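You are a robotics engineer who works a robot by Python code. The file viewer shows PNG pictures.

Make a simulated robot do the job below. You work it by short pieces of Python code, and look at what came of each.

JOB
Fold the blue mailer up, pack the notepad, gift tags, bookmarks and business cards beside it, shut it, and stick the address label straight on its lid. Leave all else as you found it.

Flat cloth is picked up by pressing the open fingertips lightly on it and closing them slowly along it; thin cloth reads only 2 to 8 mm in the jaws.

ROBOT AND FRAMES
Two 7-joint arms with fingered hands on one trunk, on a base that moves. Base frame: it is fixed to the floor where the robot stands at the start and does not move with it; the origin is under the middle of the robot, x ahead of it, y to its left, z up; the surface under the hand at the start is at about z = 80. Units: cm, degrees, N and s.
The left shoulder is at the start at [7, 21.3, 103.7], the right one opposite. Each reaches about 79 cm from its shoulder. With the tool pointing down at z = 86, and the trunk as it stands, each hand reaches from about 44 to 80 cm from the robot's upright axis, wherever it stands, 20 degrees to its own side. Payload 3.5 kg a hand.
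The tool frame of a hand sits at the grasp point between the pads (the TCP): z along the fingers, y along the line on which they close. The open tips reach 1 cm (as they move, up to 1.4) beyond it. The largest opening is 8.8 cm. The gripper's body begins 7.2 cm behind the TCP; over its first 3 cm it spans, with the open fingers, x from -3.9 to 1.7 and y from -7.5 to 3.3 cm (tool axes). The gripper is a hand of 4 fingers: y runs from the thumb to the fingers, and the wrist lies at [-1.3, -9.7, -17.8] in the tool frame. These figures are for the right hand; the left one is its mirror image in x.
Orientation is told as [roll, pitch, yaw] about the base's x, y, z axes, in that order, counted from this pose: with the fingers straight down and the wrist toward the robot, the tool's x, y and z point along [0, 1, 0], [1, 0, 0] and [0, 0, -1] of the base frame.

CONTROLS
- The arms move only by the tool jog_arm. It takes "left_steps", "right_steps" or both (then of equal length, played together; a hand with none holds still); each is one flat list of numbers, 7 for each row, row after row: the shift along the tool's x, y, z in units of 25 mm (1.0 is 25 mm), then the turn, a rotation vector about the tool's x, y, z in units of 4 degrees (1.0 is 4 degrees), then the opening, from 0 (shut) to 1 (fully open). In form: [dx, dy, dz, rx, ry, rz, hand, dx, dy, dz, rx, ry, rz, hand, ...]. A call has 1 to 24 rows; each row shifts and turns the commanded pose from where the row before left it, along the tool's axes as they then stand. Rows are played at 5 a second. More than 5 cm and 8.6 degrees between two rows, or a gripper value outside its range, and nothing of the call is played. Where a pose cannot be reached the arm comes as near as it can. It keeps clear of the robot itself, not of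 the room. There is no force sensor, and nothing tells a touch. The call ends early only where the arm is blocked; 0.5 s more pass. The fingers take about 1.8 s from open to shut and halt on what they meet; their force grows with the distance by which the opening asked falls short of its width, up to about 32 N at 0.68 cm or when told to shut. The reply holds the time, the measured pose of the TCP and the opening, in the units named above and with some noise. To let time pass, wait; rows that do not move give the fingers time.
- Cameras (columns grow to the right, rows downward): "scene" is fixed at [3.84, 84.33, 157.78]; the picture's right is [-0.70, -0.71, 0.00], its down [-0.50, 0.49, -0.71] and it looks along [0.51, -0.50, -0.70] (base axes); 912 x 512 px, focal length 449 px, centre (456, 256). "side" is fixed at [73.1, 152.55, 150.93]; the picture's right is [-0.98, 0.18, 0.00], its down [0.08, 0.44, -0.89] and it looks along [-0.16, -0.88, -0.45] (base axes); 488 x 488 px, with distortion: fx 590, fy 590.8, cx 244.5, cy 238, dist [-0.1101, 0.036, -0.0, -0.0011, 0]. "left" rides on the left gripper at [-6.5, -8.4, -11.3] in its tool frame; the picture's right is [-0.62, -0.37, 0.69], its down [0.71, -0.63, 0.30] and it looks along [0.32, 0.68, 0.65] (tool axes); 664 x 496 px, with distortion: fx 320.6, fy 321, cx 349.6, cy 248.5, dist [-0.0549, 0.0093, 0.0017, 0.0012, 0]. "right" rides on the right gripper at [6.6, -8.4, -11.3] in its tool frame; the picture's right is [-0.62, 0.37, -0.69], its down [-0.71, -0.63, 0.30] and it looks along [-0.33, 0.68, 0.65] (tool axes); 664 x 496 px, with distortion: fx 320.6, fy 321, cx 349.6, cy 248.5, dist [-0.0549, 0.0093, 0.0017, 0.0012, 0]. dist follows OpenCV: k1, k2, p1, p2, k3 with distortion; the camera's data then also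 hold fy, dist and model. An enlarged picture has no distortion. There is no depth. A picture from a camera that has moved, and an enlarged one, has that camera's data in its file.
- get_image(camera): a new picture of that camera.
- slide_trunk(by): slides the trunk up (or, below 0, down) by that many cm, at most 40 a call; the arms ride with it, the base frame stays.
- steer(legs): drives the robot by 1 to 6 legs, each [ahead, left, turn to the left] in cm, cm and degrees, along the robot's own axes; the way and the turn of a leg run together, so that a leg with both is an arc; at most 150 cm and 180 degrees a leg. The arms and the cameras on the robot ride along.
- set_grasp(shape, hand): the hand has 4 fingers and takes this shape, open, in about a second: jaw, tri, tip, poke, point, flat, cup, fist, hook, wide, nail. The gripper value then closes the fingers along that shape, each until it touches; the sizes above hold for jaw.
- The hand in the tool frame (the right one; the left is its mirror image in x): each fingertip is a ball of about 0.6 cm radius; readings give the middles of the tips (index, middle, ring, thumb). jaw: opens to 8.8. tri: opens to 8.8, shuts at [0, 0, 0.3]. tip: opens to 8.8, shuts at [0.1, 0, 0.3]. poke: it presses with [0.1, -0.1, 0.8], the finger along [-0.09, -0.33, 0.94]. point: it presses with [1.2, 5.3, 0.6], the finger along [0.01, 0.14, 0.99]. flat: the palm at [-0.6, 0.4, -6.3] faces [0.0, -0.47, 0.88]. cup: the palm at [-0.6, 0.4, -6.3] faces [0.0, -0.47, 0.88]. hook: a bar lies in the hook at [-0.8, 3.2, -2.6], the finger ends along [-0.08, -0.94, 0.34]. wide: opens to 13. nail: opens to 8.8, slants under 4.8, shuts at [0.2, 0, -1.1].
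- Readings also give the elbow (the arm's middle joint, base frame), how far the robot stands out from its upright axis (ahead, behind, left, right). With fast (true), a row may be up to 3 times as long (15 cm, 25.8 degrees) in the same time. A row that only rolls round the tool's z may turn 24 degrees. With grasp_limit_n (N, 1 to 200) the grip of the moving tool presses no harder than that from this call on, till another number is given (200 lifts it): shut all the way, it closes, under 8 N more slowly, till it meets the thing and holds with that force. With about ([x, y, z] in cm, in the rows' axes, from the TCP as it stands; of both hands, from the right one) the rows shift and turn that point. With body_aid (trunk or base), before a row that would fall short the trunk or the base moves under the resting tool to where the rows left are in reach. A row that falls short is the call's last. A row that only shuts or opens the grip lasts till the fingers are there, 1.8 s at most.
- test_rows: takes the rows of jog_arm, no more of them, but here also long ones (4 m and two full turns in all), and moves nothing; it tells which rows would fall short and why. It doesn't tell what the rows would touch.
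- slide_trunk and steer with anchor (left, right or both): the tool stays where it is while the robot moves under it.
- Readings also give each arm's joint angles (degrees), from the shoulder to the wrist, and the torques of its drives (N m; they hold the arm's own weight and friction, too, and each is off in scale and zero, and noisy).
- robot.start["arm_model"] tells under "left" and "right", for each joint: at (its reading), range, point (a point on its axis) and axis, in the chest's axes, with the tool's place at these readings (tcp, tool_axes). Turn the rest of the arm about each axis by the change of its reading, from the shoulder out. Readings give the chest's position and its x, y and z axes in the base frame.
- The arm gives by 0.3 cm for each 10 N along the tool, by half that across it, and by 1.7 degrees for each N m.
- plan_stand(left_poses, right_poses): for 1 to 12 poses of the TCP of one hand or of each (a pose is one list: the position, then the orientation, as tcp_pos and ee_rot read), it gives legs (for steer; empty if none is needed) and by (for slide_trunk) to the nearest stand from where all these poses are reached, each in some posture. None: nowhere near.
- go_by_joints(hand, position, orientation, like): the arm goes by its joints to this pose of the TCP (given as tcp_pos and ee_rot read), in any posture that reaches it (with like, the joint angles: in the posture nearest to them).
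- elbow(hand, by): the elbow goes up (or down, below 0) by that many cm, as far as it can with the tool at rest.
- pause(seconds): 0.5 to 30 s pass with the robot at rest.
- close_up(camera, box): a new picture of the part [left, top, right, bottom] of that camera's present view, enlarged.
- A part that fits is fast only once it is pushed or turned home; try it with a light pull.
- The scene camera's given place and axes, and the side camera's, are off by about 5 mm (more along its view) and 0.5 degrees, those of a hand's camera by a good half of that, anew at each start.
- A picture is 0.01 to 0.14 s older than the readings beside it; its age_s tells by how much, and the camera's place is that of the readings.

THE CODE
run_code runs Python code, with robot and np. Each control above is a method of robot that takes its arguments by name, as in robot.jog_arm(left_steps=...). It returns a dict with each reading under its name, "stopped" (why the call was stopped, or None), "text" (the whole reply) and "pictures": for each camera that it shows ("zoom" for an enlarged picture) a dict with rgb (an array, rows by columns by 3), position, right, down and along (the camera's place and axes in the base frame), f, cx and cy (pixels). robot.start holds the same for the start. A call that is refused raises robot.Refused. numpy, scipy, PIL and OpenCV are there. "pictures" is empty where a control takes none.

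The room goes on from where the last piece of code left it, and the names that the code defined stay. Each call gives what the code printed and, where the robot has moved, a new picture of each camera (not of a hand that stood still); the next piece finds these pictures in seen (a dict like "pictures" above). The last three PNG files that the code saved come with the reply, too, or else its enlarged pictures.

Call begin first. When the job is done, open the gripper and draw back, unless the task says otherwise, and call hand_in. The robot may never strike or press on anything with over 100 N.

Request:
begin()

```text
The code runs in /workdir/runs/start0.
time_s: 0.0
left_tcp_pos: [50.46, 28.15, 109.9]
left_ee_rot: [0.0, 0.1, 0.1]
left_grip_width: 8.77
left_shape: jaw
left_fingertips: [[-0.55, 4.98, 0.23], [0.89, 5.01, 0.29], [2.25, 5.05, -0.03], [-0.02, -5.03, 0.08]]
left_joint angles: [169.9, -9.1, -31.6, 99.1, -35.5, -35.0, 5.2]
left_joint torques: [8.85, -0.2, -1.65, -5.88, 0.1, 0.45, 0.05]
left_elbow: [14.61, 18.13, 132.13]
right_tcp_pos: [49.04, -23.48, 104.13]
right_ee_rot: [0.1, 0.1, 0.0]
right_grip_width: 8.77
right_shape: jaw
right_fingertips: [[0.5, 4.88, 0.18], [-0.91, 4.95, 0.2], [-2.22, 5.01, -0.05], [-0.01, -5.02, 0.09]]
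right_joint angles: [169.9, 30.8, 27.6, 111.5, 44.0, -21.3, -20.7]
right_joint torques: [7.92, -4.34, 3.54, -4.02, -0.44, 0.58, 0.12]
right_elbow: [14.08, -35.07, 128.86]
trunk travel left (down, up): [-60.0, 24.0]
robot x, y, heading: [0.02, -0.19, 0.1]
stands out: [56.8, 26.5, 34.2, 42.7]
chest position: [0.24, -0.09, 103.63]
chest axes: [[1.0, 0.0, -0.0024], [0.0, 1.0, 0.0003], [0.0024, -0.0003, 1.0]]
at 0 s; pictures: scene, right, left, side
```

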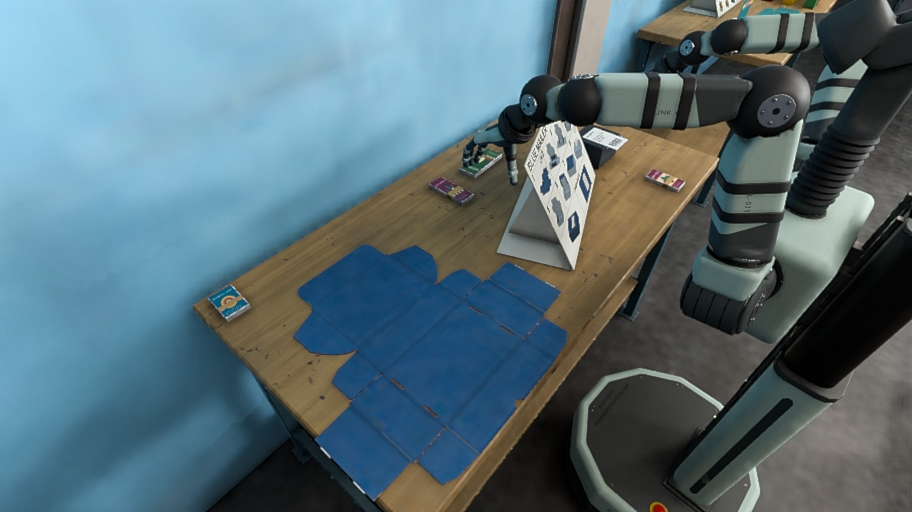

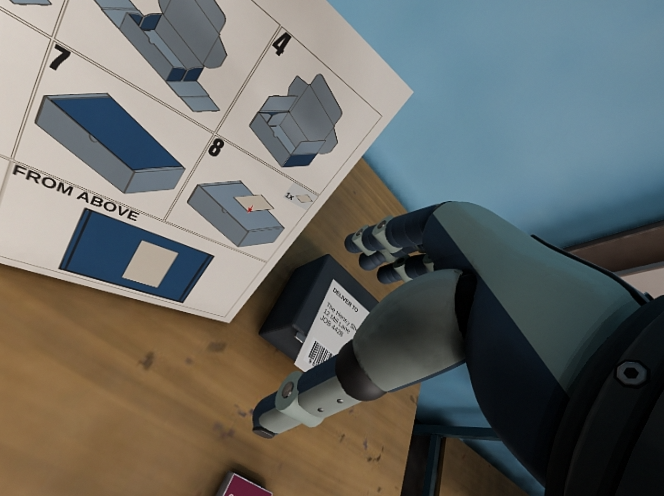

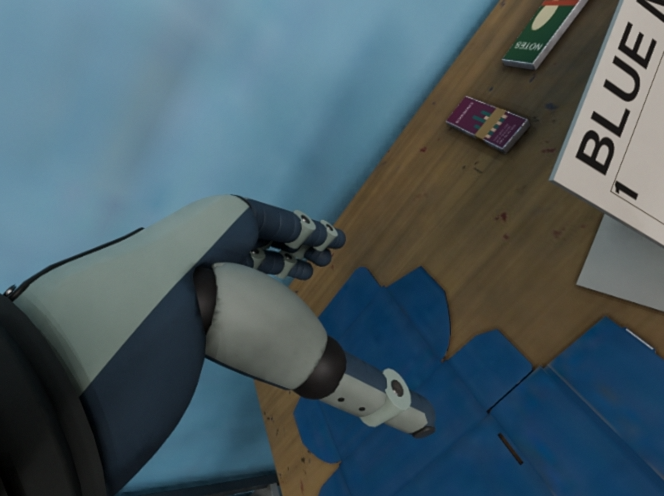

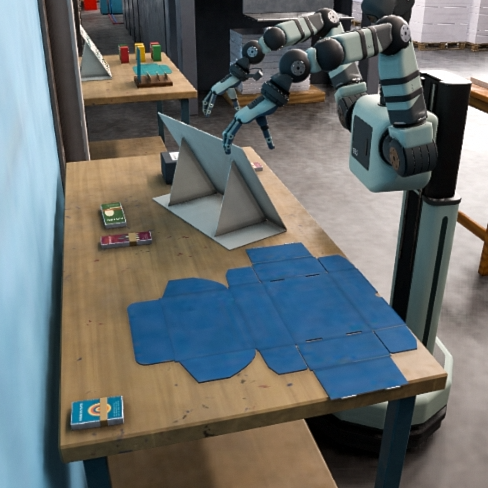

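```python
import json
print(robot.start.keys())
print(robot.start['arm_model'])
print(robot.start['text'])
for k,v in robot.start['pictures'].items():
    print(k,{a:b for a,b in v.items() if a!='rgb'})
r=robot.close_up(camera='scene',box=[280,220,600,510])
r2=robot.close_up(camera='scene',box=[490,110,640,280])
r3=robot.close_up(camera='side',box=[100,220,450,420])
```

```text
dict_keys(['stopped', 'text', 'time_s', 'left_tcp_pos', 'left_ee_rot', 'left_grip_width', 'left_shape', 'left_fingertips', 'left_joint angles', 'left_joint torques', 'left_elbow', 'right_tcp_pos', 'right_ee_rot', 'right_grip_width', 'right_shape', 'right_fingertips', 'right_joint angles', 'right_joint torques', 'right_elbow', 'trunk travel left (down, up)', 'robot x, y, heading', 'stands out', 'chest position', 'chest axes', 'pictures', 'arm_model'])
{'left': {'at': [169.88, -9.09, -31.57, 99.05, -35.48, -34.96, 5.23], 'range': [[-66.0, 170.0], [-23.0, 147.0], [-147.0, 147.0], [2.0, 144.0], [-84.0, 84.0], [-115.0, 115.0], [-172.0, 172.0]], 'point': [[6.76, 14.57, 0.03], [6.76, 21.32, 0.02], [8.27, 19.93, 8.63], [14.27, 18.16, 28.53], [33.23, 29.81, 26.44], [40.1, 29.43, 24.21], [43.43, 29.43, 19.83]], 'axis': [[0.0, -1.0, 0.0003], [-0.9849, 0.0001, 0.1733], [-0.1711, 0.1577, -0.9725], [-0.4923, 0.8413, 0.2231], [0.3033, -0.0744, 0.95], [-0.0726, -0.9959, -0.0548], [-0.6048, 0.0003, 0.7964]], 'slides': [False, False, False, False, False, False, False], 'tcp': [49.86, 28.17, 6.47], 'tool_axes': [[0.0, 1.0, -0.0003], [1.0, 0.0, 0.0038], [0.0038, -0.0003, -1.0]]}, 'right': {'at': [169.9, 30.76, 27.57, 111.53, 44.04, -21.33, -20.69], 'range': [[-66.0, 170.0], [-23.0, 147.0], [-147.0, 147.0], [2.0, 144.0], [-84.0, 84.0], [-115.0, 115.0], [-172.0, 172.0]], 'point': [[6.76, -14.51, 0.04], [6.76, -21.25,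 0.04], [8.07, -25.78, 7.53], [13.79, -35.19, 25.25], [32.79, -23.79, 22.37], [38.82, -24.72, 18.49], [42.15, -24.72, 14.11]], 'axis': [[0.0, -1.0, 0.0003], [0.9849, -0.0001, -0.173], [0.1487, -0.5112, 0.8465], [-0.3774, 0.7619, 0.5264], [-0.4737, 0.3296, -0.8167], [-0.2818, -0.9353, -0.214], [0.6049, -0.0001, -0.7963]], 'slides': [False, False, False, False, False, False, False], 'tcp': [48.58, -23.46, 0.75], 'tool_axes': [[0.0005, 1.0, 0.0003], [1.0, -0.0005, 0.0038], [0.0038, 0.0003, -1.0]]}}
time_s: 0.0
left_tcp_pos: [50.46, 28.15, 109.9]
left_ee_rot: [0.0, 0.1, 0.1]
left_grip_width: 8.77
left_shape: jaw
left_fingertips: [[-0.55, 4.98, 0.23], [0.89, 5.01, 0.29], [2.25, 5.05, -0.03], [-0.02, -5.03, 0.08]]
left_joint angles: [169.9, -9.1, -31.6, 99.1, -35.5, -35.0, 5.2]
left_joint torques: [8.85, -0.2, -1.65, -5.88, 0.1, 0.45, 0.05]
left_elbow: [14.61, 18.13, 132.13]
right_tcp_pos: [49.04, -23.48, 104.13]
right_ee_rot: [0.1, 0.1, 0.0]
right_grip_width: 8.77
right_shape: jaw
right_fingertips: [[0.5, 4.88, 0.18], [-0.91, 4.95, 0.2], [-2.22, 5.01, -0.05], [-0.01, -5.02, 0.09]]
right_joint angles: [169.9, 30.8, 27.6, 111.5, 44.0, -21.3, -20.7]
right_joint torques: [7.92, -4.34, 3.54, -4.02, -0.44, 0.58, 0.12]
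right_elbow: [14.08, -35.07, 128.86]
trunk travel left (down, up): [-60.0, 24.0]
robot x, y, heading: [0.02, -0.19, 0.1]
stands out: [56.8, 26.5, 34.2, 42.7]
chest position: [0.24, -0.09, 103.63]
chest axes: [[1.0, 0.0, -0.0024], [0.0, 1.0, 0.0003], [0.0024, -0.0003, 1.0]]
scene {'position': array([  3.84,  84.33, 157.78]), 'right': array([-0.7043, -0.7099,  0.    ]), 'down': array([-0.499 ,  0.495 , -0.7113]), 'along': array([ 0.505 , -0.5009, -0.7029]), 'f': 448.8, 'cx': 456.0, 'cy': 256.0, 'age_s': 0.046}
right {'position': array([ 40.67, -16.92, 115.42]), 'right': array([ 0.3696, -0.6206,  0.6916]), 'down': array([-0.6309, -0.7141, -0.3035]), 'along': array([ 0.6822, -0.3242, -0.6554]), 'f': 320.6, 'cx': 349.6, 'cy': 248.5, 'fy': 321.0, 'dist': array([-0.0549,  0.0093,  0.0017,  0.0012,  0.    ]), 'model': 'radial', 'age_s': 0.013}
left {'position': array([ 41.91,  21.53, 121.21]), 'right': array([-0.3691, -0.6197, -0.6926]), 'down': array([-0.6301,  0.7147, -0.3036]), 'along': array([ 0.6831,  0.3243, -0.6543]), 'f': 320.6, 'cx': 349.6, 'cy': 248.5, 'fy': 321.0, 'dist': array([-0.0549,  0.0093,  0.0017,  0.0012,  0.    ]), 'model': 'radial', 'age_s': 0.024}
side {'position': array([ 73.1 , 152.55, 150.93]), 'right': array([-0.9837,  0.1798,  0.    ]), 'down': array([ 0.0813,  0.4447, -0.892 ]), 'along': array([-0.1604, -0.8774, -0.4521]), 'f': 590.0, 'cx': 244.5, 'cy': 238.0, 'fy': 590.8, 'dist': array([-0.1101,  0.036 , -0.    , -0.0011,  0.    ]), 'model': 'radial', 'age_s': 0.035}
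at 0 s; pictures: 002_zoom.png, 003_zoom.png, 004_zoom.png
```

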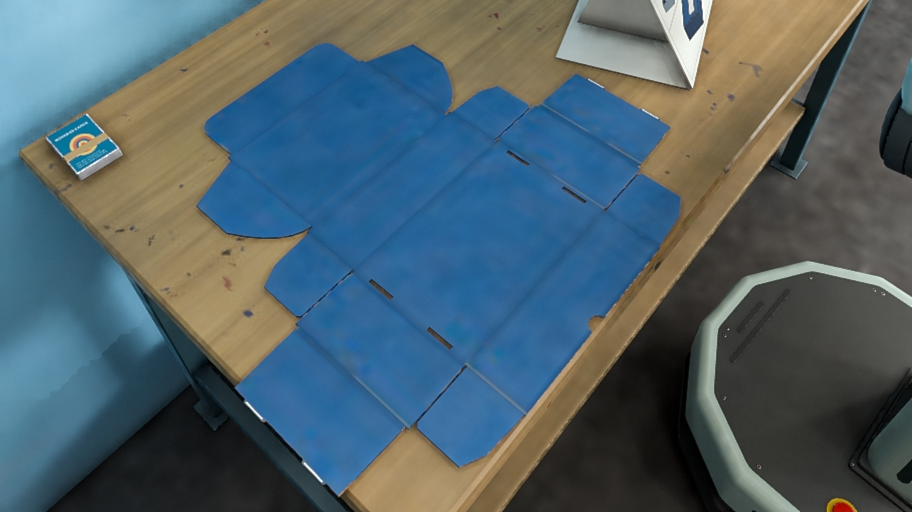

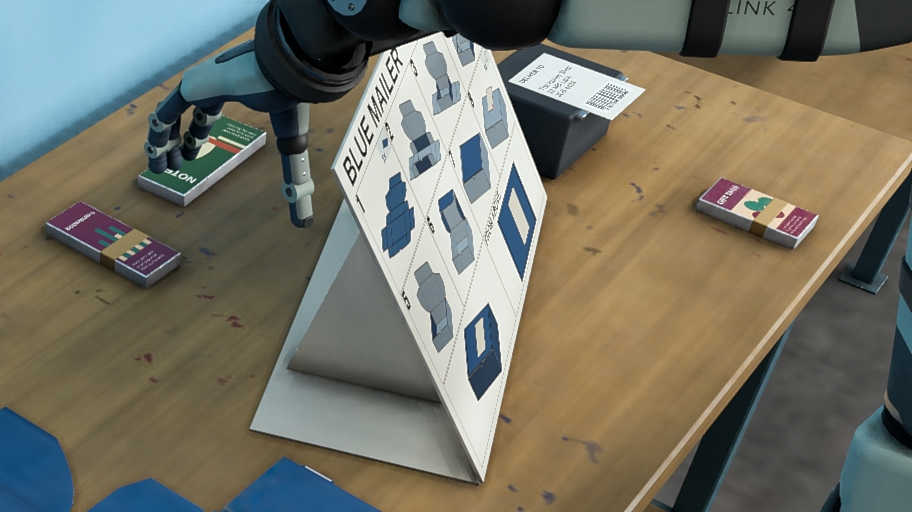

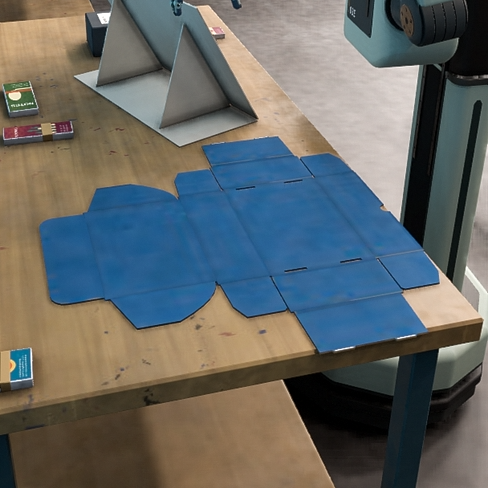

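```python
helper = r'''
import numpy as np, cv2
from scipy.spatial.transform import Rotation as Rot, Slerp
from PIL import Image, ImageDraw
R0=np.array([[0,1,0],[1,0,0],[0,0,-1.]]).T
def rpy2R(r): return Rot.from_euler('xyz',r,degrees=True).as_matrix()@R0
def R2rpy(R): return Rot.from_matrix(R@R0.T).as_euler('xyz',degrees=True)
def camK(c):
    return np.array([[c['f'],0,c['cx']],[0,c.get('fy',c['f']),c['cy']],[0,0,1.]]), np.array(c['dist'],float) if c.get('dist') is not None else np.zeros(5)
def camR(c): return np.array([c['right'],c['down'],c['along']],float).T
def ray(c,uv):
    K,d=camK(c)
    p=cv2.undistortPoints(np.array([[uv]],float),K,d)[0,0]
    v=camR(c)@np.array([p[0],p[1],1.]); return np.array(c['position'],float),v/np.linalg.norm(v)
def onz(c,uv,z):
    o,v=ray(c,uv); return o+v*(z-o[2])/v[2]
def proj(c,P):
    P=np.atleast_2d(np.array(P,float)); K,d=camK(c)
    q=(P-np.array(c['position']))@camR(c)
    uv,_=cv2.projectPoints(q.reshape(-1,1,3),np.zeros(3),np.zeros(3),K,d)
    return uv.reshape(-1,2)
def tri(obs):
    A=np.zeros((3,3));b=np.zeros(3);rs=[]
    for c,uv in obs:
        o,v=ray(c,uv);M=np.eye(3)-np.outer(v,v);A+=M;b+=M@o;rs.append((o,M))
    p=np.linalg.solve(A,b)
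    return p,[round(float(np.linalg.norm(M@(p-o))),2) for o,M in rs]
def ortho(c,x0,x1,y0,y1,z,s=12,grid=5,name=None):
    # top view: up = +x, left = +y
    xs=x1-(np.arange(int((x1-x0)*s))+.5)/s; ys=y1-(np.arange(int((y1-y0)*s))+.5)/s
    X,Y=np.meshgrid(xs,ys,indexing='ij')
    P=np.stack([X,Y,np.full_like(X,z)],-1).reshape(-1,3)
    q=(P-np.array(c['position']))@camR(c)
    K,d=camK(c)
    x=q[:,0]/q[:,2];y=q[:,1]/q[:,2];r2=x*x+y*y
    k=1+d[0]*r2+d[1]*r2*r2
    xd=x*k+2*d[2]*x*y+d[3]*(r2+2*x*x); yd=y*k+d[2]*(r2+2*y*y)+2*d[3]*x*y
    u=(K[0,0]*xd+K[0,2]);v=(K[1,1]*yd+K[1,2]); u[q[:,2]<=0]=-10
    im=cv2.remap(np.ascontiguousarray(c['rgb']),u.reshape(X.shape).astype(np.float32),v.reshape(X.shape).astype(np.float32),cv2.INTER_CUBIC)
    if grid:
        im=im.copy()
        for gx in np.arange(np.ceil(x0/grid)*grid,x1,grid):
            r=int((x1-gx)*s); cv2.putText(im,'%g'%gx,(2,r+4),0,.4,(255,255,0),1)
            for gy in np.arange(np.ceil(y0/grid)*grid,y1,grid):
                cc=int((y1-gy)*s); cv2.drawMarker(im,(cc,r),(255,255,0),0,5,1)
        for gy in np.arange(np.ceil(y0/grid)*grid,y1,grid):
            cc=int((y1-gy)*s); cv2.putText(im,'%g'%gy,(cc-8,12),0,.4,(255,255,0),1)
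    if name: Image.fromarray(im).save(name)
    return im
def save(im,name): Image.fromarray(im).save(name)
np.set_printoptions(precision=2,suppress=True)
'''
open('helper.py','w').write(helper)
exec(helper)
P0=robot.start['pictures']
zs=r['pictures']['zoom']; zd=r3['pictures']['zoom']
print({a:b for a,b in zs.items() if a!='rgb'})
pairs={'slotA':((381,289),(296,270)),'slotB':((440,338),(351,261)),'slotC':((518,157),(246,187)),'slotD':((574,193),(293,181)),'notch':((596,322),(385,209))}
for k,(a,b) in pairs.items(): print(k,tri([(zs,a),(zd,b)]))
ortho(zs,25,100,10,95,80.3,name='o1.png');ortho(zd,25,100,10,95,80.3,name='o2.png');ortho(P0['scene'],20,105,-65,95,80.3,s=6,grid=10,name='o3.png');
```

```text
{'position': array([  3.84,  84.33, 157.78]), 'right': array([-0.7 , -0.71,  0.  ]), 'down': array([-0.5 ,  0.49, -0.71]), 'along': array([ 0.51, -0.5 , -0.7 ]), 'f': 792.3, 'cx': 484.2, 'cy': 63.6, 'age_s': 0.046}
slotA (array([42.56, 61.6 , 80.29]), [0.24, 0.24])
slotB (array([33.96, 60.86, 80.23]), [0.27, 0.27])
slotC (array([44.43, 38.18, 80.66]), [0.22, 0.22])
slotD (array([36.  , 37.41, 80.56]), [0.29, 0.29])
notch (array([23.68, 48.2 , 80.26]), [0.39, 0.39])
at 0 s; pictures: o1.png, o2.png, o3.png
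```

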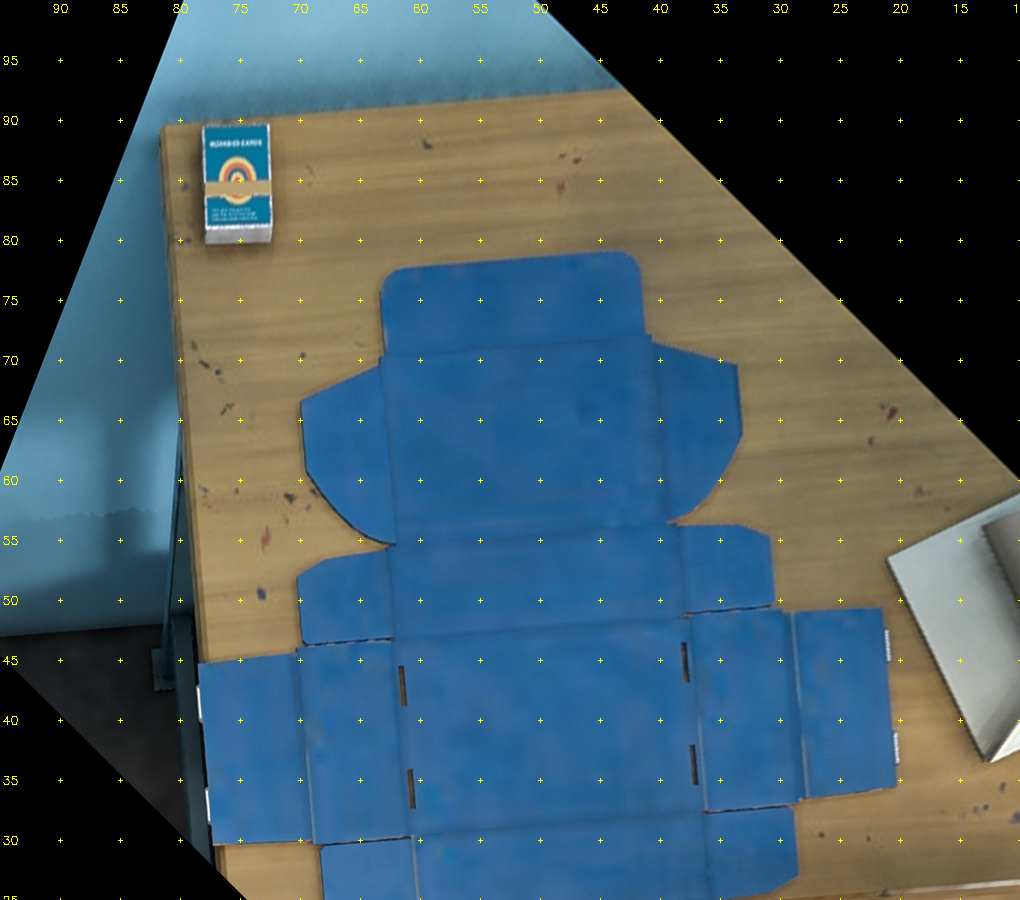

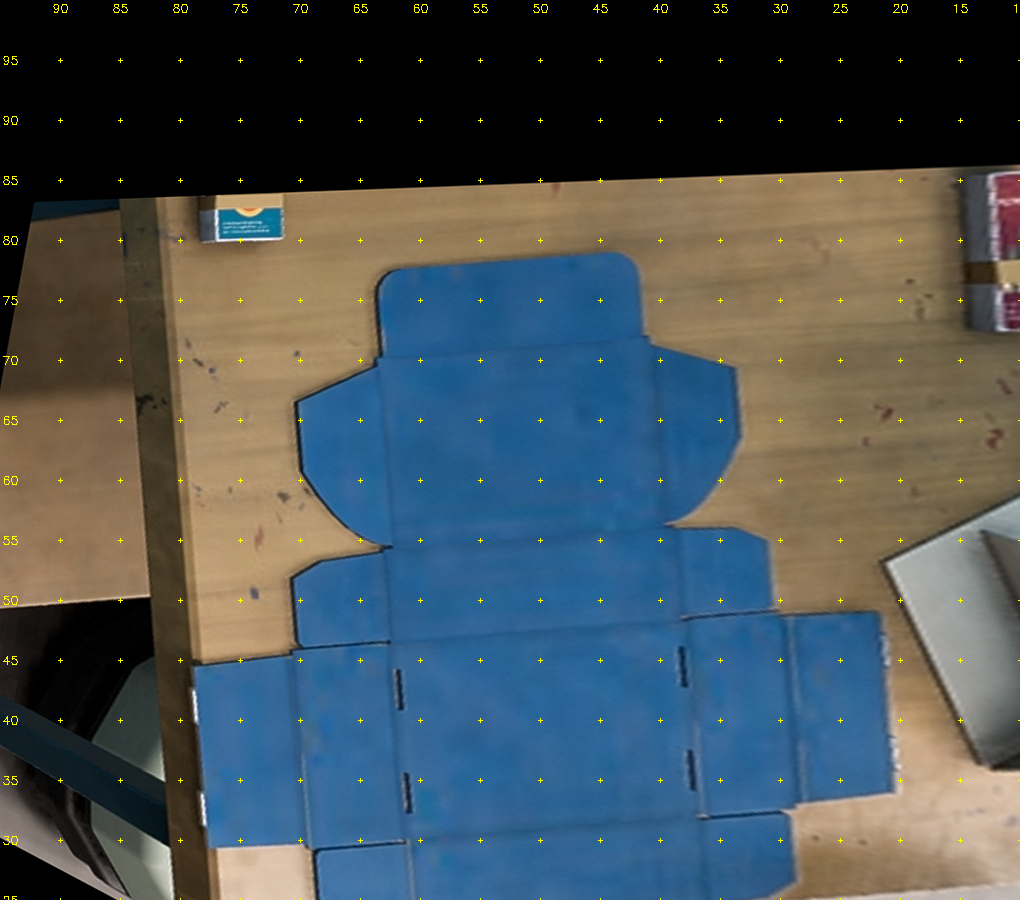

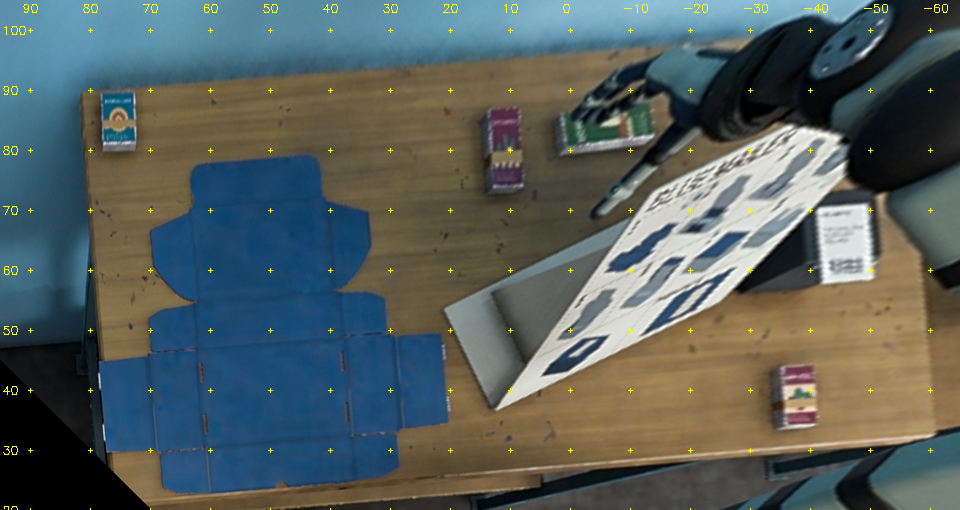

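```python
h2 = r'''
S={'last':robot.start,'grip':{'left':1.0,'right':1.0},'cmd':{}}
def upd(r):
    if 'left_tcp_pos' in r: S['last']=r
    return r
def meas(h):
    r=S['last']; return np.array(r[h+'_tcp_pos'],float), rpy2R(r[h+'_ee_rot'])
def sync(h=None):
    for k in ([h] if h else ['left','right']): S['cmd'][k]=meas(k)
def cur(h): return S['cmd'][h]
def asR(R): 
    R=np.array(R,float); return rpy2R(R) if R.shape==(3,) else R
def seg(p0,Ra,p1,Rb,n):
    sl=Slerp([0,1],Rot.from_matrix([Ra,Rb]))
    return [(p0+(p1-p0)*i/n, sl(i/n).as_matrix()) for i in range(1,n+1)]
def nsteps(p0,Ra,p1,Rb,v,w):
    ang=np.degrees(Rot.from_matrix(Ra.T@Rb).magnitude())
    return max(1,int(np.ceil(np.linalg.norm(p1-p0)/v-1e-6)),int(np.ceil(ang/w-1e-6)))
def torows(p0,Ra,poses,g):
    rows=[]
    for i,(p,R) in enumerate(poses):
        gi=g[i] if hasattr(g,'__len__') else g
        rows.append(list(Ra.T@(p-p0)/2.5)+list(Rot.from_matrix(Ra.T@R).as_rotvec(degrees=True)/4)+[gi]); p0,Ra=p,R
    return rows
def flat(rows): return [float(x) for r in rows for x in r]
def dense(h,wps,v=3,w=7,start=None):
    p0,Ra=start or cur(h); out=[]
    for p,R in wps:
        p=p0 if p is None else np.array(p,float); R=Ra if R is None else asR(R)
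        out+=seg(p0,Ra,p,R,nsteps(p0,Ra,p,R,v,w)); p0,Ra=p,R
    return out
def status(hs=('left','right')):
    r=S['last']
    for h in hs:
        p,R=meas(h); pc,Rc=cur(h)
        print(h[0].upper(),p,np.array(r[h+'_ee_rot']),'w',r[h+'_grip_width'],'err',p-pc,round(np.degrees(Rot.from_matrix(Rc.T@R).magnitude()),1),'J',np.array(r[h+'_joint angles']).round().astype(int).tolist(),'elb',np.array(r[h+'_elbow']).round())
def play(L=None,Rr=None,gl=None,gr=None,quiet=False,**kw):
    # L,Rr dense pose lists
    n=max(len(L or []),len(Rr or []))
    D={}
    for h,ps,g in (('left',L,gl),('right',Rr,gr)):
        if ps:
            if g is None: g=S['grip'][h]
            g=list(g) if hasattr(g,'__len__') else [g]*len(ps)
            D[h]=(list(ps)+[ps[-1]]*(n-len(ps)), g+[g[-1]]*(n-len(g)))
    ok=True
    for i in range(0,n,24):
        a={}
        for h,(ps,g) in D.items():
            a[h+'_steps']=flat(torows(*cur(h),ps[i:i+24],g[i:i+24]))
        r=upd(robot.jog_arm(**a,**kw))
        for h,(ps,g) in D.items():
            S['cmd'][h]=ps[i:i+24][-1]; S['grip'][h]=g[i:i+24][-1]
        if r['stopped']:
            print('STOPPED',r['stopped']); print(r['text'][:500]); status(list(D)); ok=False
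            for h in D: sync(h)
            break
    if not quiet and ok: status(list(D))
    return ok
def go(h,*wps,v=3,w=7,g=None,**kw):
    ps=dense(h,wps,v,w)
    return play(L=ps,gl=g,**kw) if h=='left' else play(Rr=ps,gr=g,**kw)
def grip(h,g,n=1,**kw):
    ps=[cur(h)]*n
    return play(L=ps,gl=g,**kw) if h=='left' else play(Rr=ps,gr=g,**kw)
def test(h,*wps,start=None):
    p0,Ra=cur(h); ps=[]
    for p,R in wps:
        ps.append((np.array(p,float),asR(R)))
    r=robot.test_rows(**{h+'_steps':flat(torows(p0,Ra,ps,S['grip'][h]))})
    print(r['text'][:900]); return r
def pic(cam): return robot.get_image(camera=cam)['pictures'][cam]
def zoom(cam,box): return robot.close_up(camera=cam,box=[int(b) for b in box])['pictures']['zoom']
'''
open('h2.py','w').write(h2)
exec(h2); sync()
test('right',([40,-25,112],[0,0,30]))
test('right',([36,-22,112],[0,-15,45]))
```

```text
every row is in reach
right fingertips at the last pose, as now bent (base frame): [[43.9, -22.1, 111.9], [44.7, -23.3, 111.8], [45.4, -24.5, 112.1], [35.6, -27.5, 112.0]]
every row is in reach
right fingertips at the last pose, as now bent (base frame): [[38.9, -18.3, 113.1], [40.0, -19.2, 113.1], [40.9, -20.2, 113.4], [32.5, -25.4, 110.7]]
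at 0 s; pictures: scene, side
```

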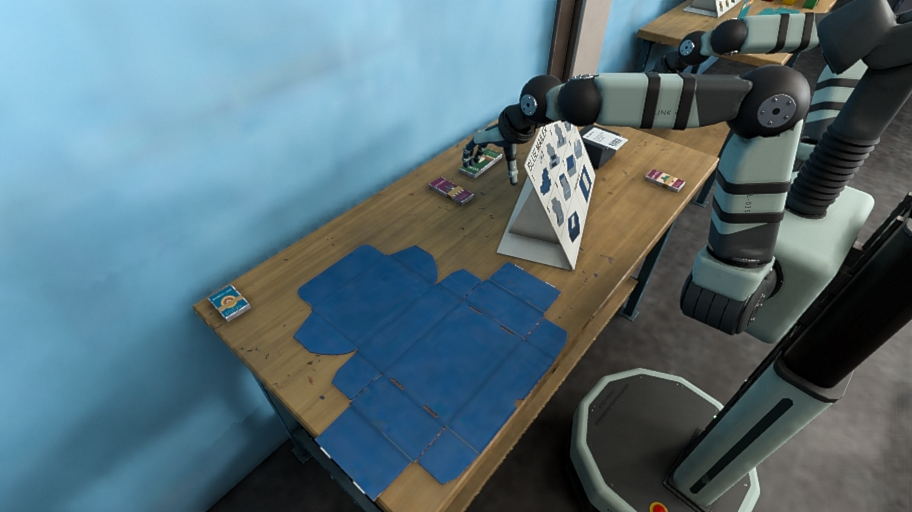

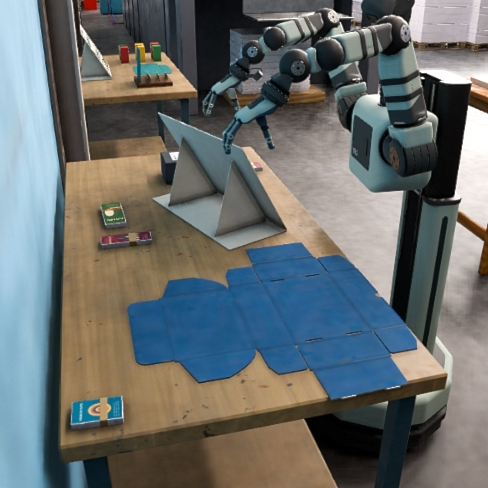

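```python
print(tri([(P0['scene'],(522,159)),(P0['side'],(244,151))]))
go('right',([42,-24,110],[0,0,10]),([37,-20,108],[0,0,40]))
```

```text
(array([ 49.55,  20.17, 107.05]), [1.13, 1.13])
R [ 36.97 -20.09 108.02] [-0.1 -0.1 39.9] w 8.77 err [-0.03 -0.09  0.02] 0.2 J [164, 60, 68, 121, 70, -37, -55] elb [ 13. -45. 120.]
at 3 s; pictures: scene, right, side
```

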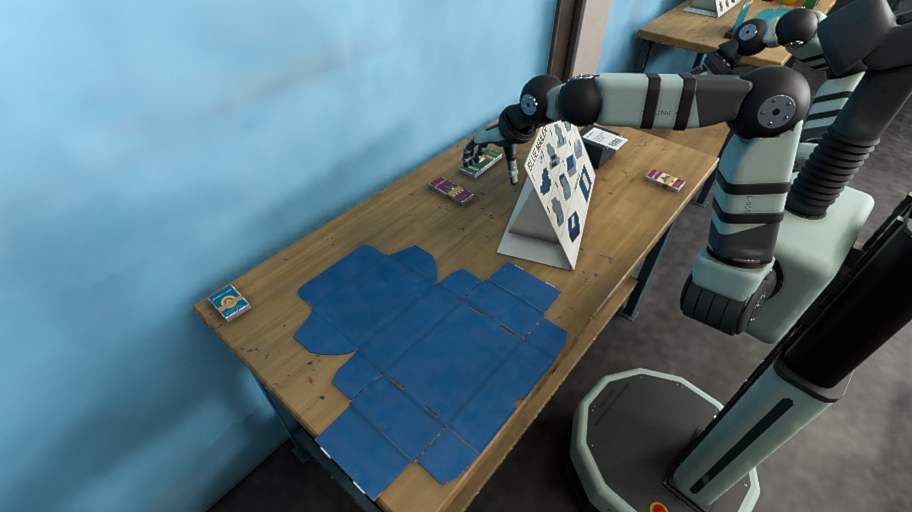

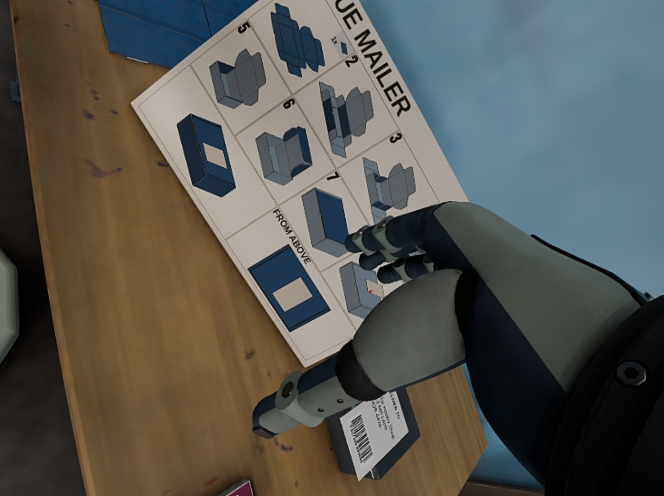

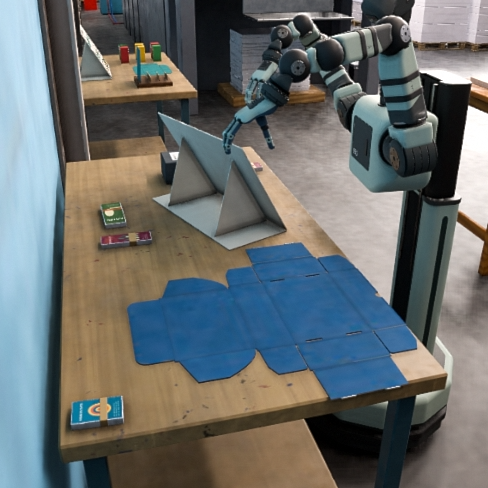

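```python
c=seen['right']
BL,_=tri([(c,(131,103)),(P0['scene'],(575,270))]); print(BL,_)
BR,_=tri([(c,(306,367)),(P0['right'],(229,322))]); print(BR,_)
TR,_=tri([(P0['right'],(413,92)),(P0['side'],(158,112))]); print(TR,_)
def planeview(c,O,U,V,w,h,s):
    a,b=np.meshgrid((np.arange(int(w*s))+.5)/s,h-(np.arange(int(h*s))+.5)/s)
    P=O+a[...,None]*U+b[...,None]*V
    uv=proj(c,P.reshape(-1,3)).reshape(a.shape+(2,)).astype(np.float32)
    return cv2.remap(np.ascontiguousarray(c['rgb']),uv[...,0],uv[...,1],cv2.INTER_CUBIC)
U=(BR-BL);W=np.linalg.norm(U);U/=W;V=TR-BR;H=np.linalg.norm(V);V/=H;print(W,H,U@V)
ims=[]
for box in ([190,0,390,150],[160,80,360,230],[290,60,490,210],[230,180,430,330]):
    z=zoom('right',box); ims.append(planeview(z,BL,U,V,W,H,36))
out=ims[0].copy()
for im in ims[1:]:
    m=(out.sum(2)<30)|(cv2.dilate((out.sum(2)==0).astype(np.uint8),np.ones((7,7)))>0)&(im.sum(2)>0); out[m]=im[m]
save(out,'board.png')
```

```text
[36.51 11.74 79.66] [0.06, 0.06]
[ 54.78 -26.05  80.32] [0.14, 0.14]
[ 67.49 -19.28 106.19] [0.05, 0.05]
41.973533353627964 29.605121655627315 -0.005219119172380857
at 3 s; pictures: board.png
```

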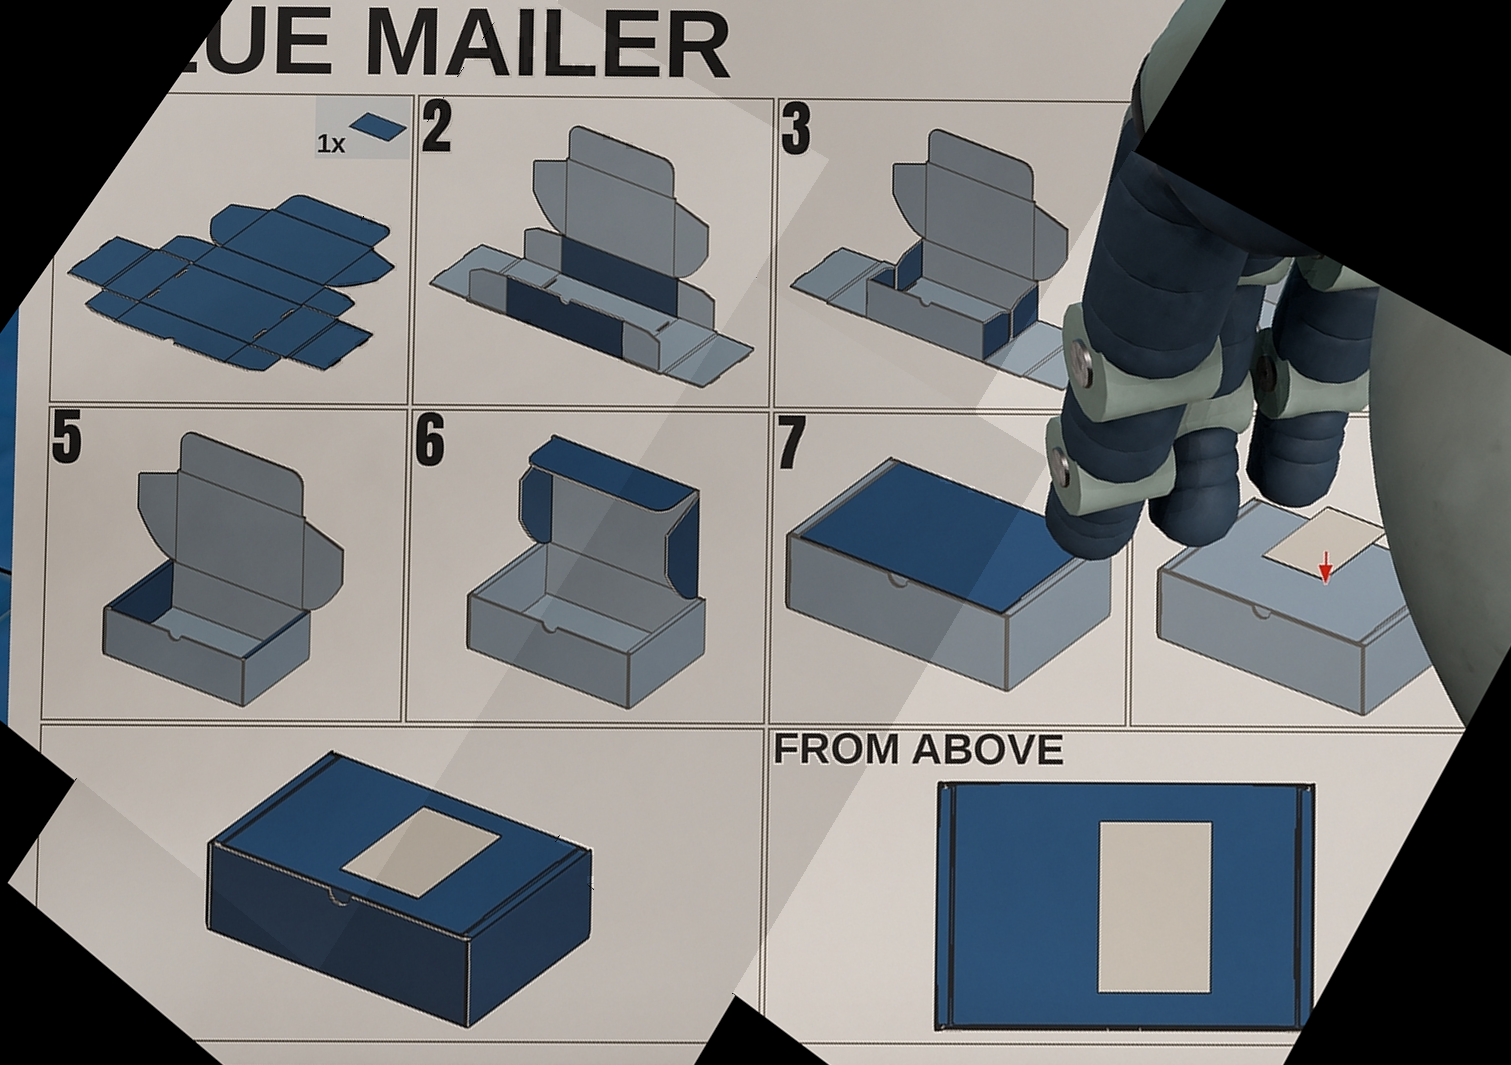

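```python
import time
c=seen['side']
for uv in [(486,272),(460,255),(440,440),(450,345)]: print(uv,onz(c,uv,0))
z1=zoom('side',[330,260,450,410]); z2=zoom('scene',[400,360,560,500]); z3=zoom('right',[320,370,440,490])
```

```text
(486, 272) [-96.37 -79.69   0.  ]
(460, 255) [-92.01 -99.23   0.  ]
(440, 440) [-18.94  22.26   0.  ]
(450, 345) [-47.91 -26.57   0.  ]
at 3 s; pictures: 014_zoom.png, 015_zoom.png, 016_zoom.png
```

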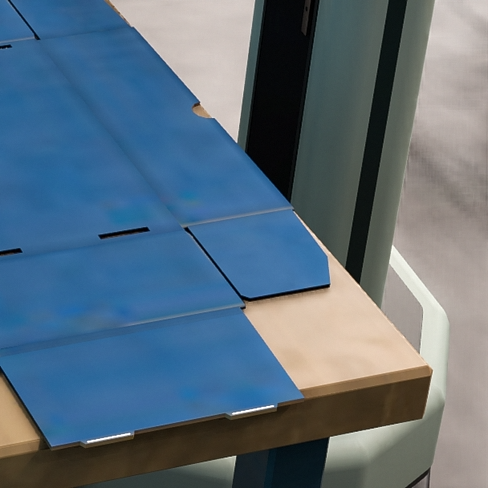

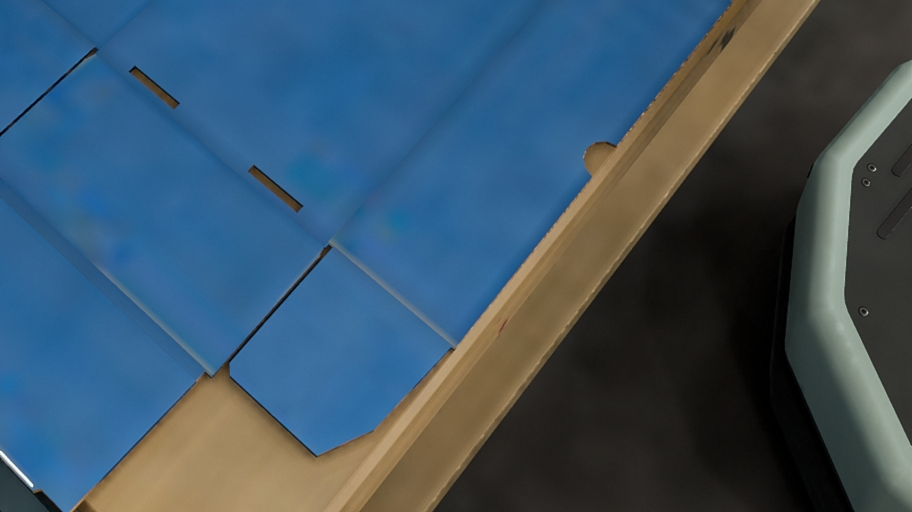

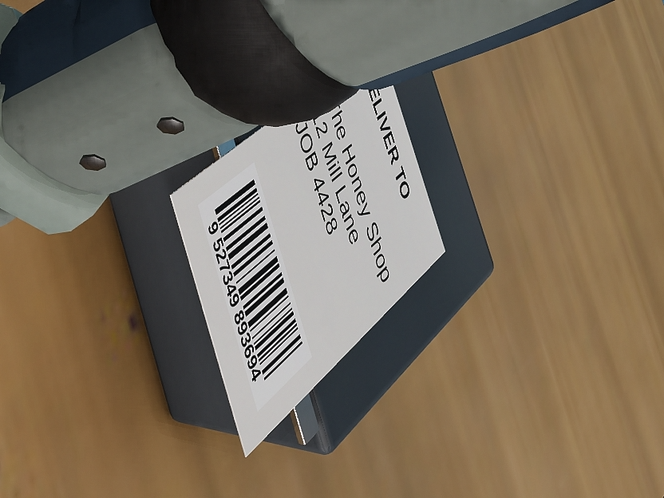

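```python
go('right',([40,-24,114],[0,0,10]),([48,-22,114],[0,0,0]))
go('left',([48,24,114],[0,0,0]))
r=upd(robot.steer(legs=[[-20,0,0],[0,45,0],[0,0,4.2]])); print(r['text']); sync()
```

```text
R [ 47.92 -22.07 113.93] [-0.1  0.4 -0.2] w 8.77 err [-0.08 -0.07 -0.07] 0.5 J [162, 33, 57, 92, 77, -28, -37] elb [ 17. -35. 128.]
L [ 48.14  24.32 113.67] [0.  0.1 0.1] w 8.77 err [ 0.14  0.32 -0.33] 0.1 J [170, -20, -42, 96, -55, -36, 19] elb [ 14.  13. 131.]
time_s: 11.5
left_tcp_pos: [26.0, 72.77, 113.8]
left_ee_rot: [0.1, 0.1, 4.2]
left_grip_width: 8.77
left_shape: jaw
left_fingertips: [[-0.55, 4.98, 0.23], [0.89, 5.01, 0.29], [2.25, 5.05, -0.03], [-0.02, -5.03, 0.08]]
left_joint angles: [170.1, -19.9, -42.1, 96.6, -55.4, -36.4, 19.3]
left_joint torques: [7.88, 1.06, -2.79, -5.85, 0.35, 0.42, 0.06]
left_elbow: [-7.11, 59.15, 131.36]
right_tcp_pos: [29.32, 26.54, 114.2]
right_ee_rot: [0.0, -0.1, 4.1]
right_grip_width: 8.77
right_shape: jaw
right_fingertips: [[0.5, 4.88, 0.18], [-0.91, 4.95, 0.2], [-2.22, 5.01, -0.05], [-0.01, -5.02, 0.09]]
right_joint angles: [161.7, 33.5, 57.0, 92.1, 76.8, -27.7, -36.4]
right_joint torques: [8.06, -3.44, 3.77, -3.49, -0.76, 0.52, 0.12]
right_elbow: [-0.83, 10.87, 127.54]
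trunk travel left (down, up): [-60.0, 24.0]
robot x, y, heading: [-20.09, 45.03, 4.1]
stands out: [54.4, 26.5, 31.9, 43.4]
chest position: [-19.84, 44.9, 103.71]
chest axes: [[0.9973, 0.0737, -0.0022], [-0.0737, 0.9973, 0.0012], [0.0023, -0.001, 1.0]]
at 12 s; pictures: scene, right, left, side
```

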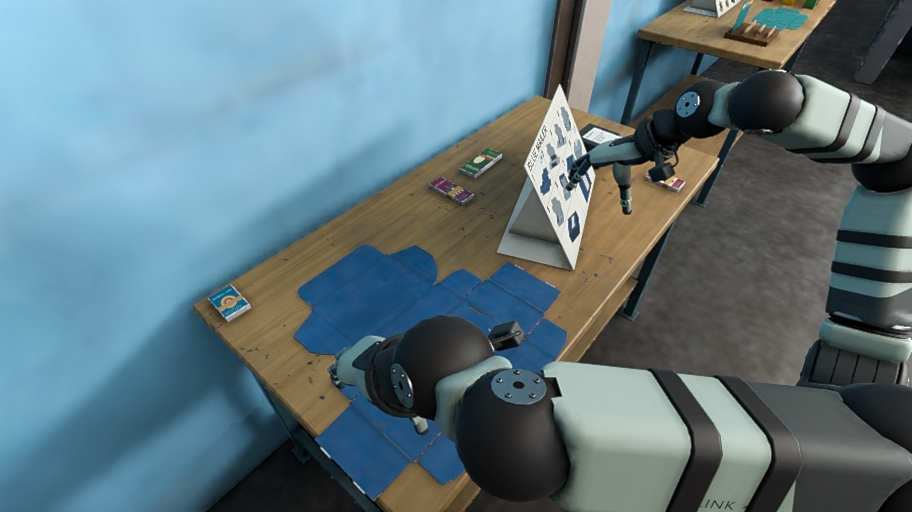

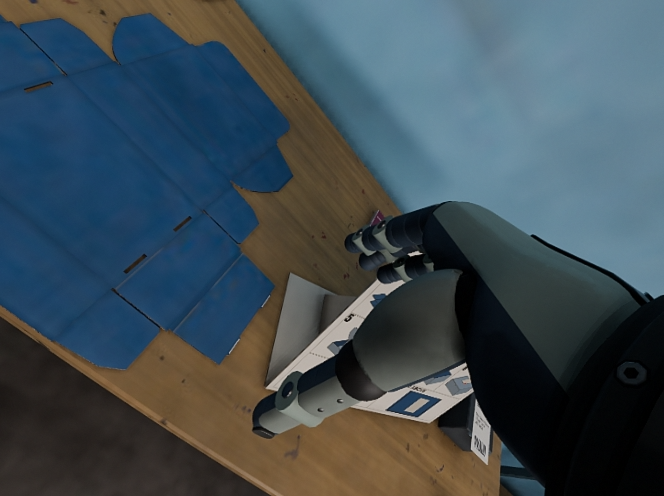

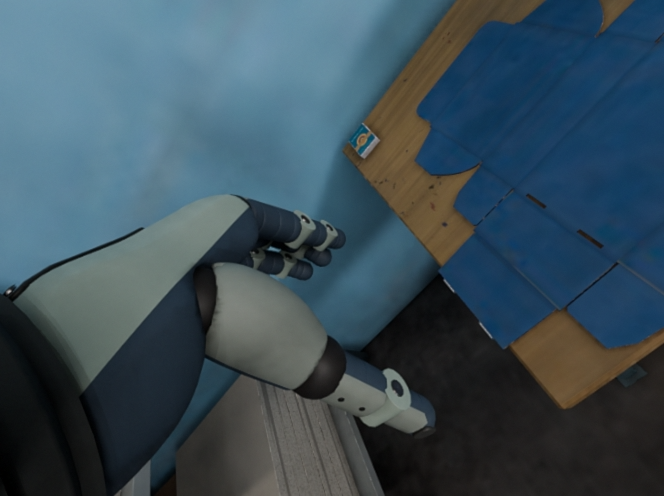

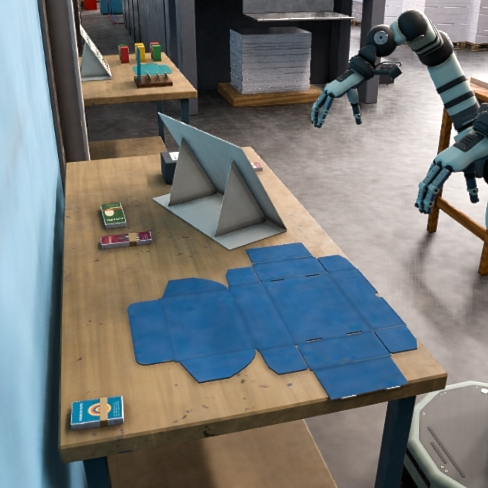

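```python
TIPS={}
def shape(h,s):
    r=upd(robot.set_grasp(shape=s,hand=h)); S['grip'][h]=1.0; return r
def crop(c,P,half,cam):
    u,v=proj(c,P)[0]; return zoom(cam,[u-half,v-half,u+half,v+half])
tiles=[]
for s,gs in [('nail',[1,.55,.4,.2,0]),('poke',[1,0]),('point',[1,0]),('flat',[1]),('hook',[1])]:
    shape('right',s)
    for g in gs:
        grip('right',g,n=3,quiet=True)
        r=S['last']; TIPS[(s,g)]=r['right_fingertips']; print(s,g,r['right_grip_width'],r['right_fingertips'])
        if (s,g) in [('nail',.55),('nail',.2),('nail',0),('poke',1),('point',1),('flat',1),('hook',1),('point',0)]:
            z=zoom('side',[295,30,405,140]); im=z['rgb'].copy(); cv2.putText(im,f'{s} {g}',(5,20),0,.7,(255,255,0),2); tiles.append(cv2.resize(im,(400,400)))
save(np.vstack([np.hstack(tiles[:4]),np.hstack(tiles[4:8])]),'shapes.png')
```

```text
nail 1 8.6 [[-0.03, 4.79, 0.17], [-0.9, -0.35, -3.99], [-2.13, -0.59, -4.59], [-0.01, -5.02, 0.09]]
nail 0.55 4.8 [[-0.09, 3.03, -0.93], [-0.83, -0.32, -3.86], [-2.13, -0.59, -4.59], [-0.06, -3.03, -1.05]]
nail 0.4 3.52 [[0.13, 2.3, -0.97], [-0.83, -0.32, -3.86], [-2.02, -0.6, -4.83], [0.08, -2.41, -1.19]]
nail 0.2 1.84 [[0.21, 1.46, -1.01], [-0.68, -0.39, -3.89], [-2.02, -0.6, -4.83], [0.2, -1.59, -1.17]]
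nail 0 0.0 [[0.43, 0.24, -0.95], [-0.72, -0.3, -4.38], [-2.11, -0.68, -5.01], [0.19, -0.51, -1.15]]
poke 1 0.0 [[0.21, -0.12, 0.25], [-0.88, -0.32, -3.97], [-2.06, -0.61, -4.65], [0.45, -0.33, -3.38]]
poke 0 0.0 [[0.21, -0.12, 0.25], [-0.88, -0.32, -3.97], [-2.06, -0.61, -4.65], [0.45, -0.33, -3.38]]
point 1 0.0 [[1.09, 5.02, 0.25], [-0.78, -0.57, -4.82], [-2.09, -0.79, -5.19], [1.58, 2.55, -2.28]]
point 0 0.0 [[1.09, 5.02, 0.25], [-0.78, -0.57, -4.82], [-2.09, -0.79, -5.19], [1.58, 2.55, -2.28]]
flat 1 0.0 [[1.06, 8.01, -1.8], [-0.92, 8.96, -1.56], [-2.83, 8.14, -1.94], [3.37, 4.76, -3.93]]
hook 1 3.98 [[0.71, 2.79, -1.4], [-0.82, 3.11, -0.79], [-2.43, 2.63, -1.29], [4.12, 3.98, -3.46]]
at 30 s; pictures: scene, right, side, shapes.png
```

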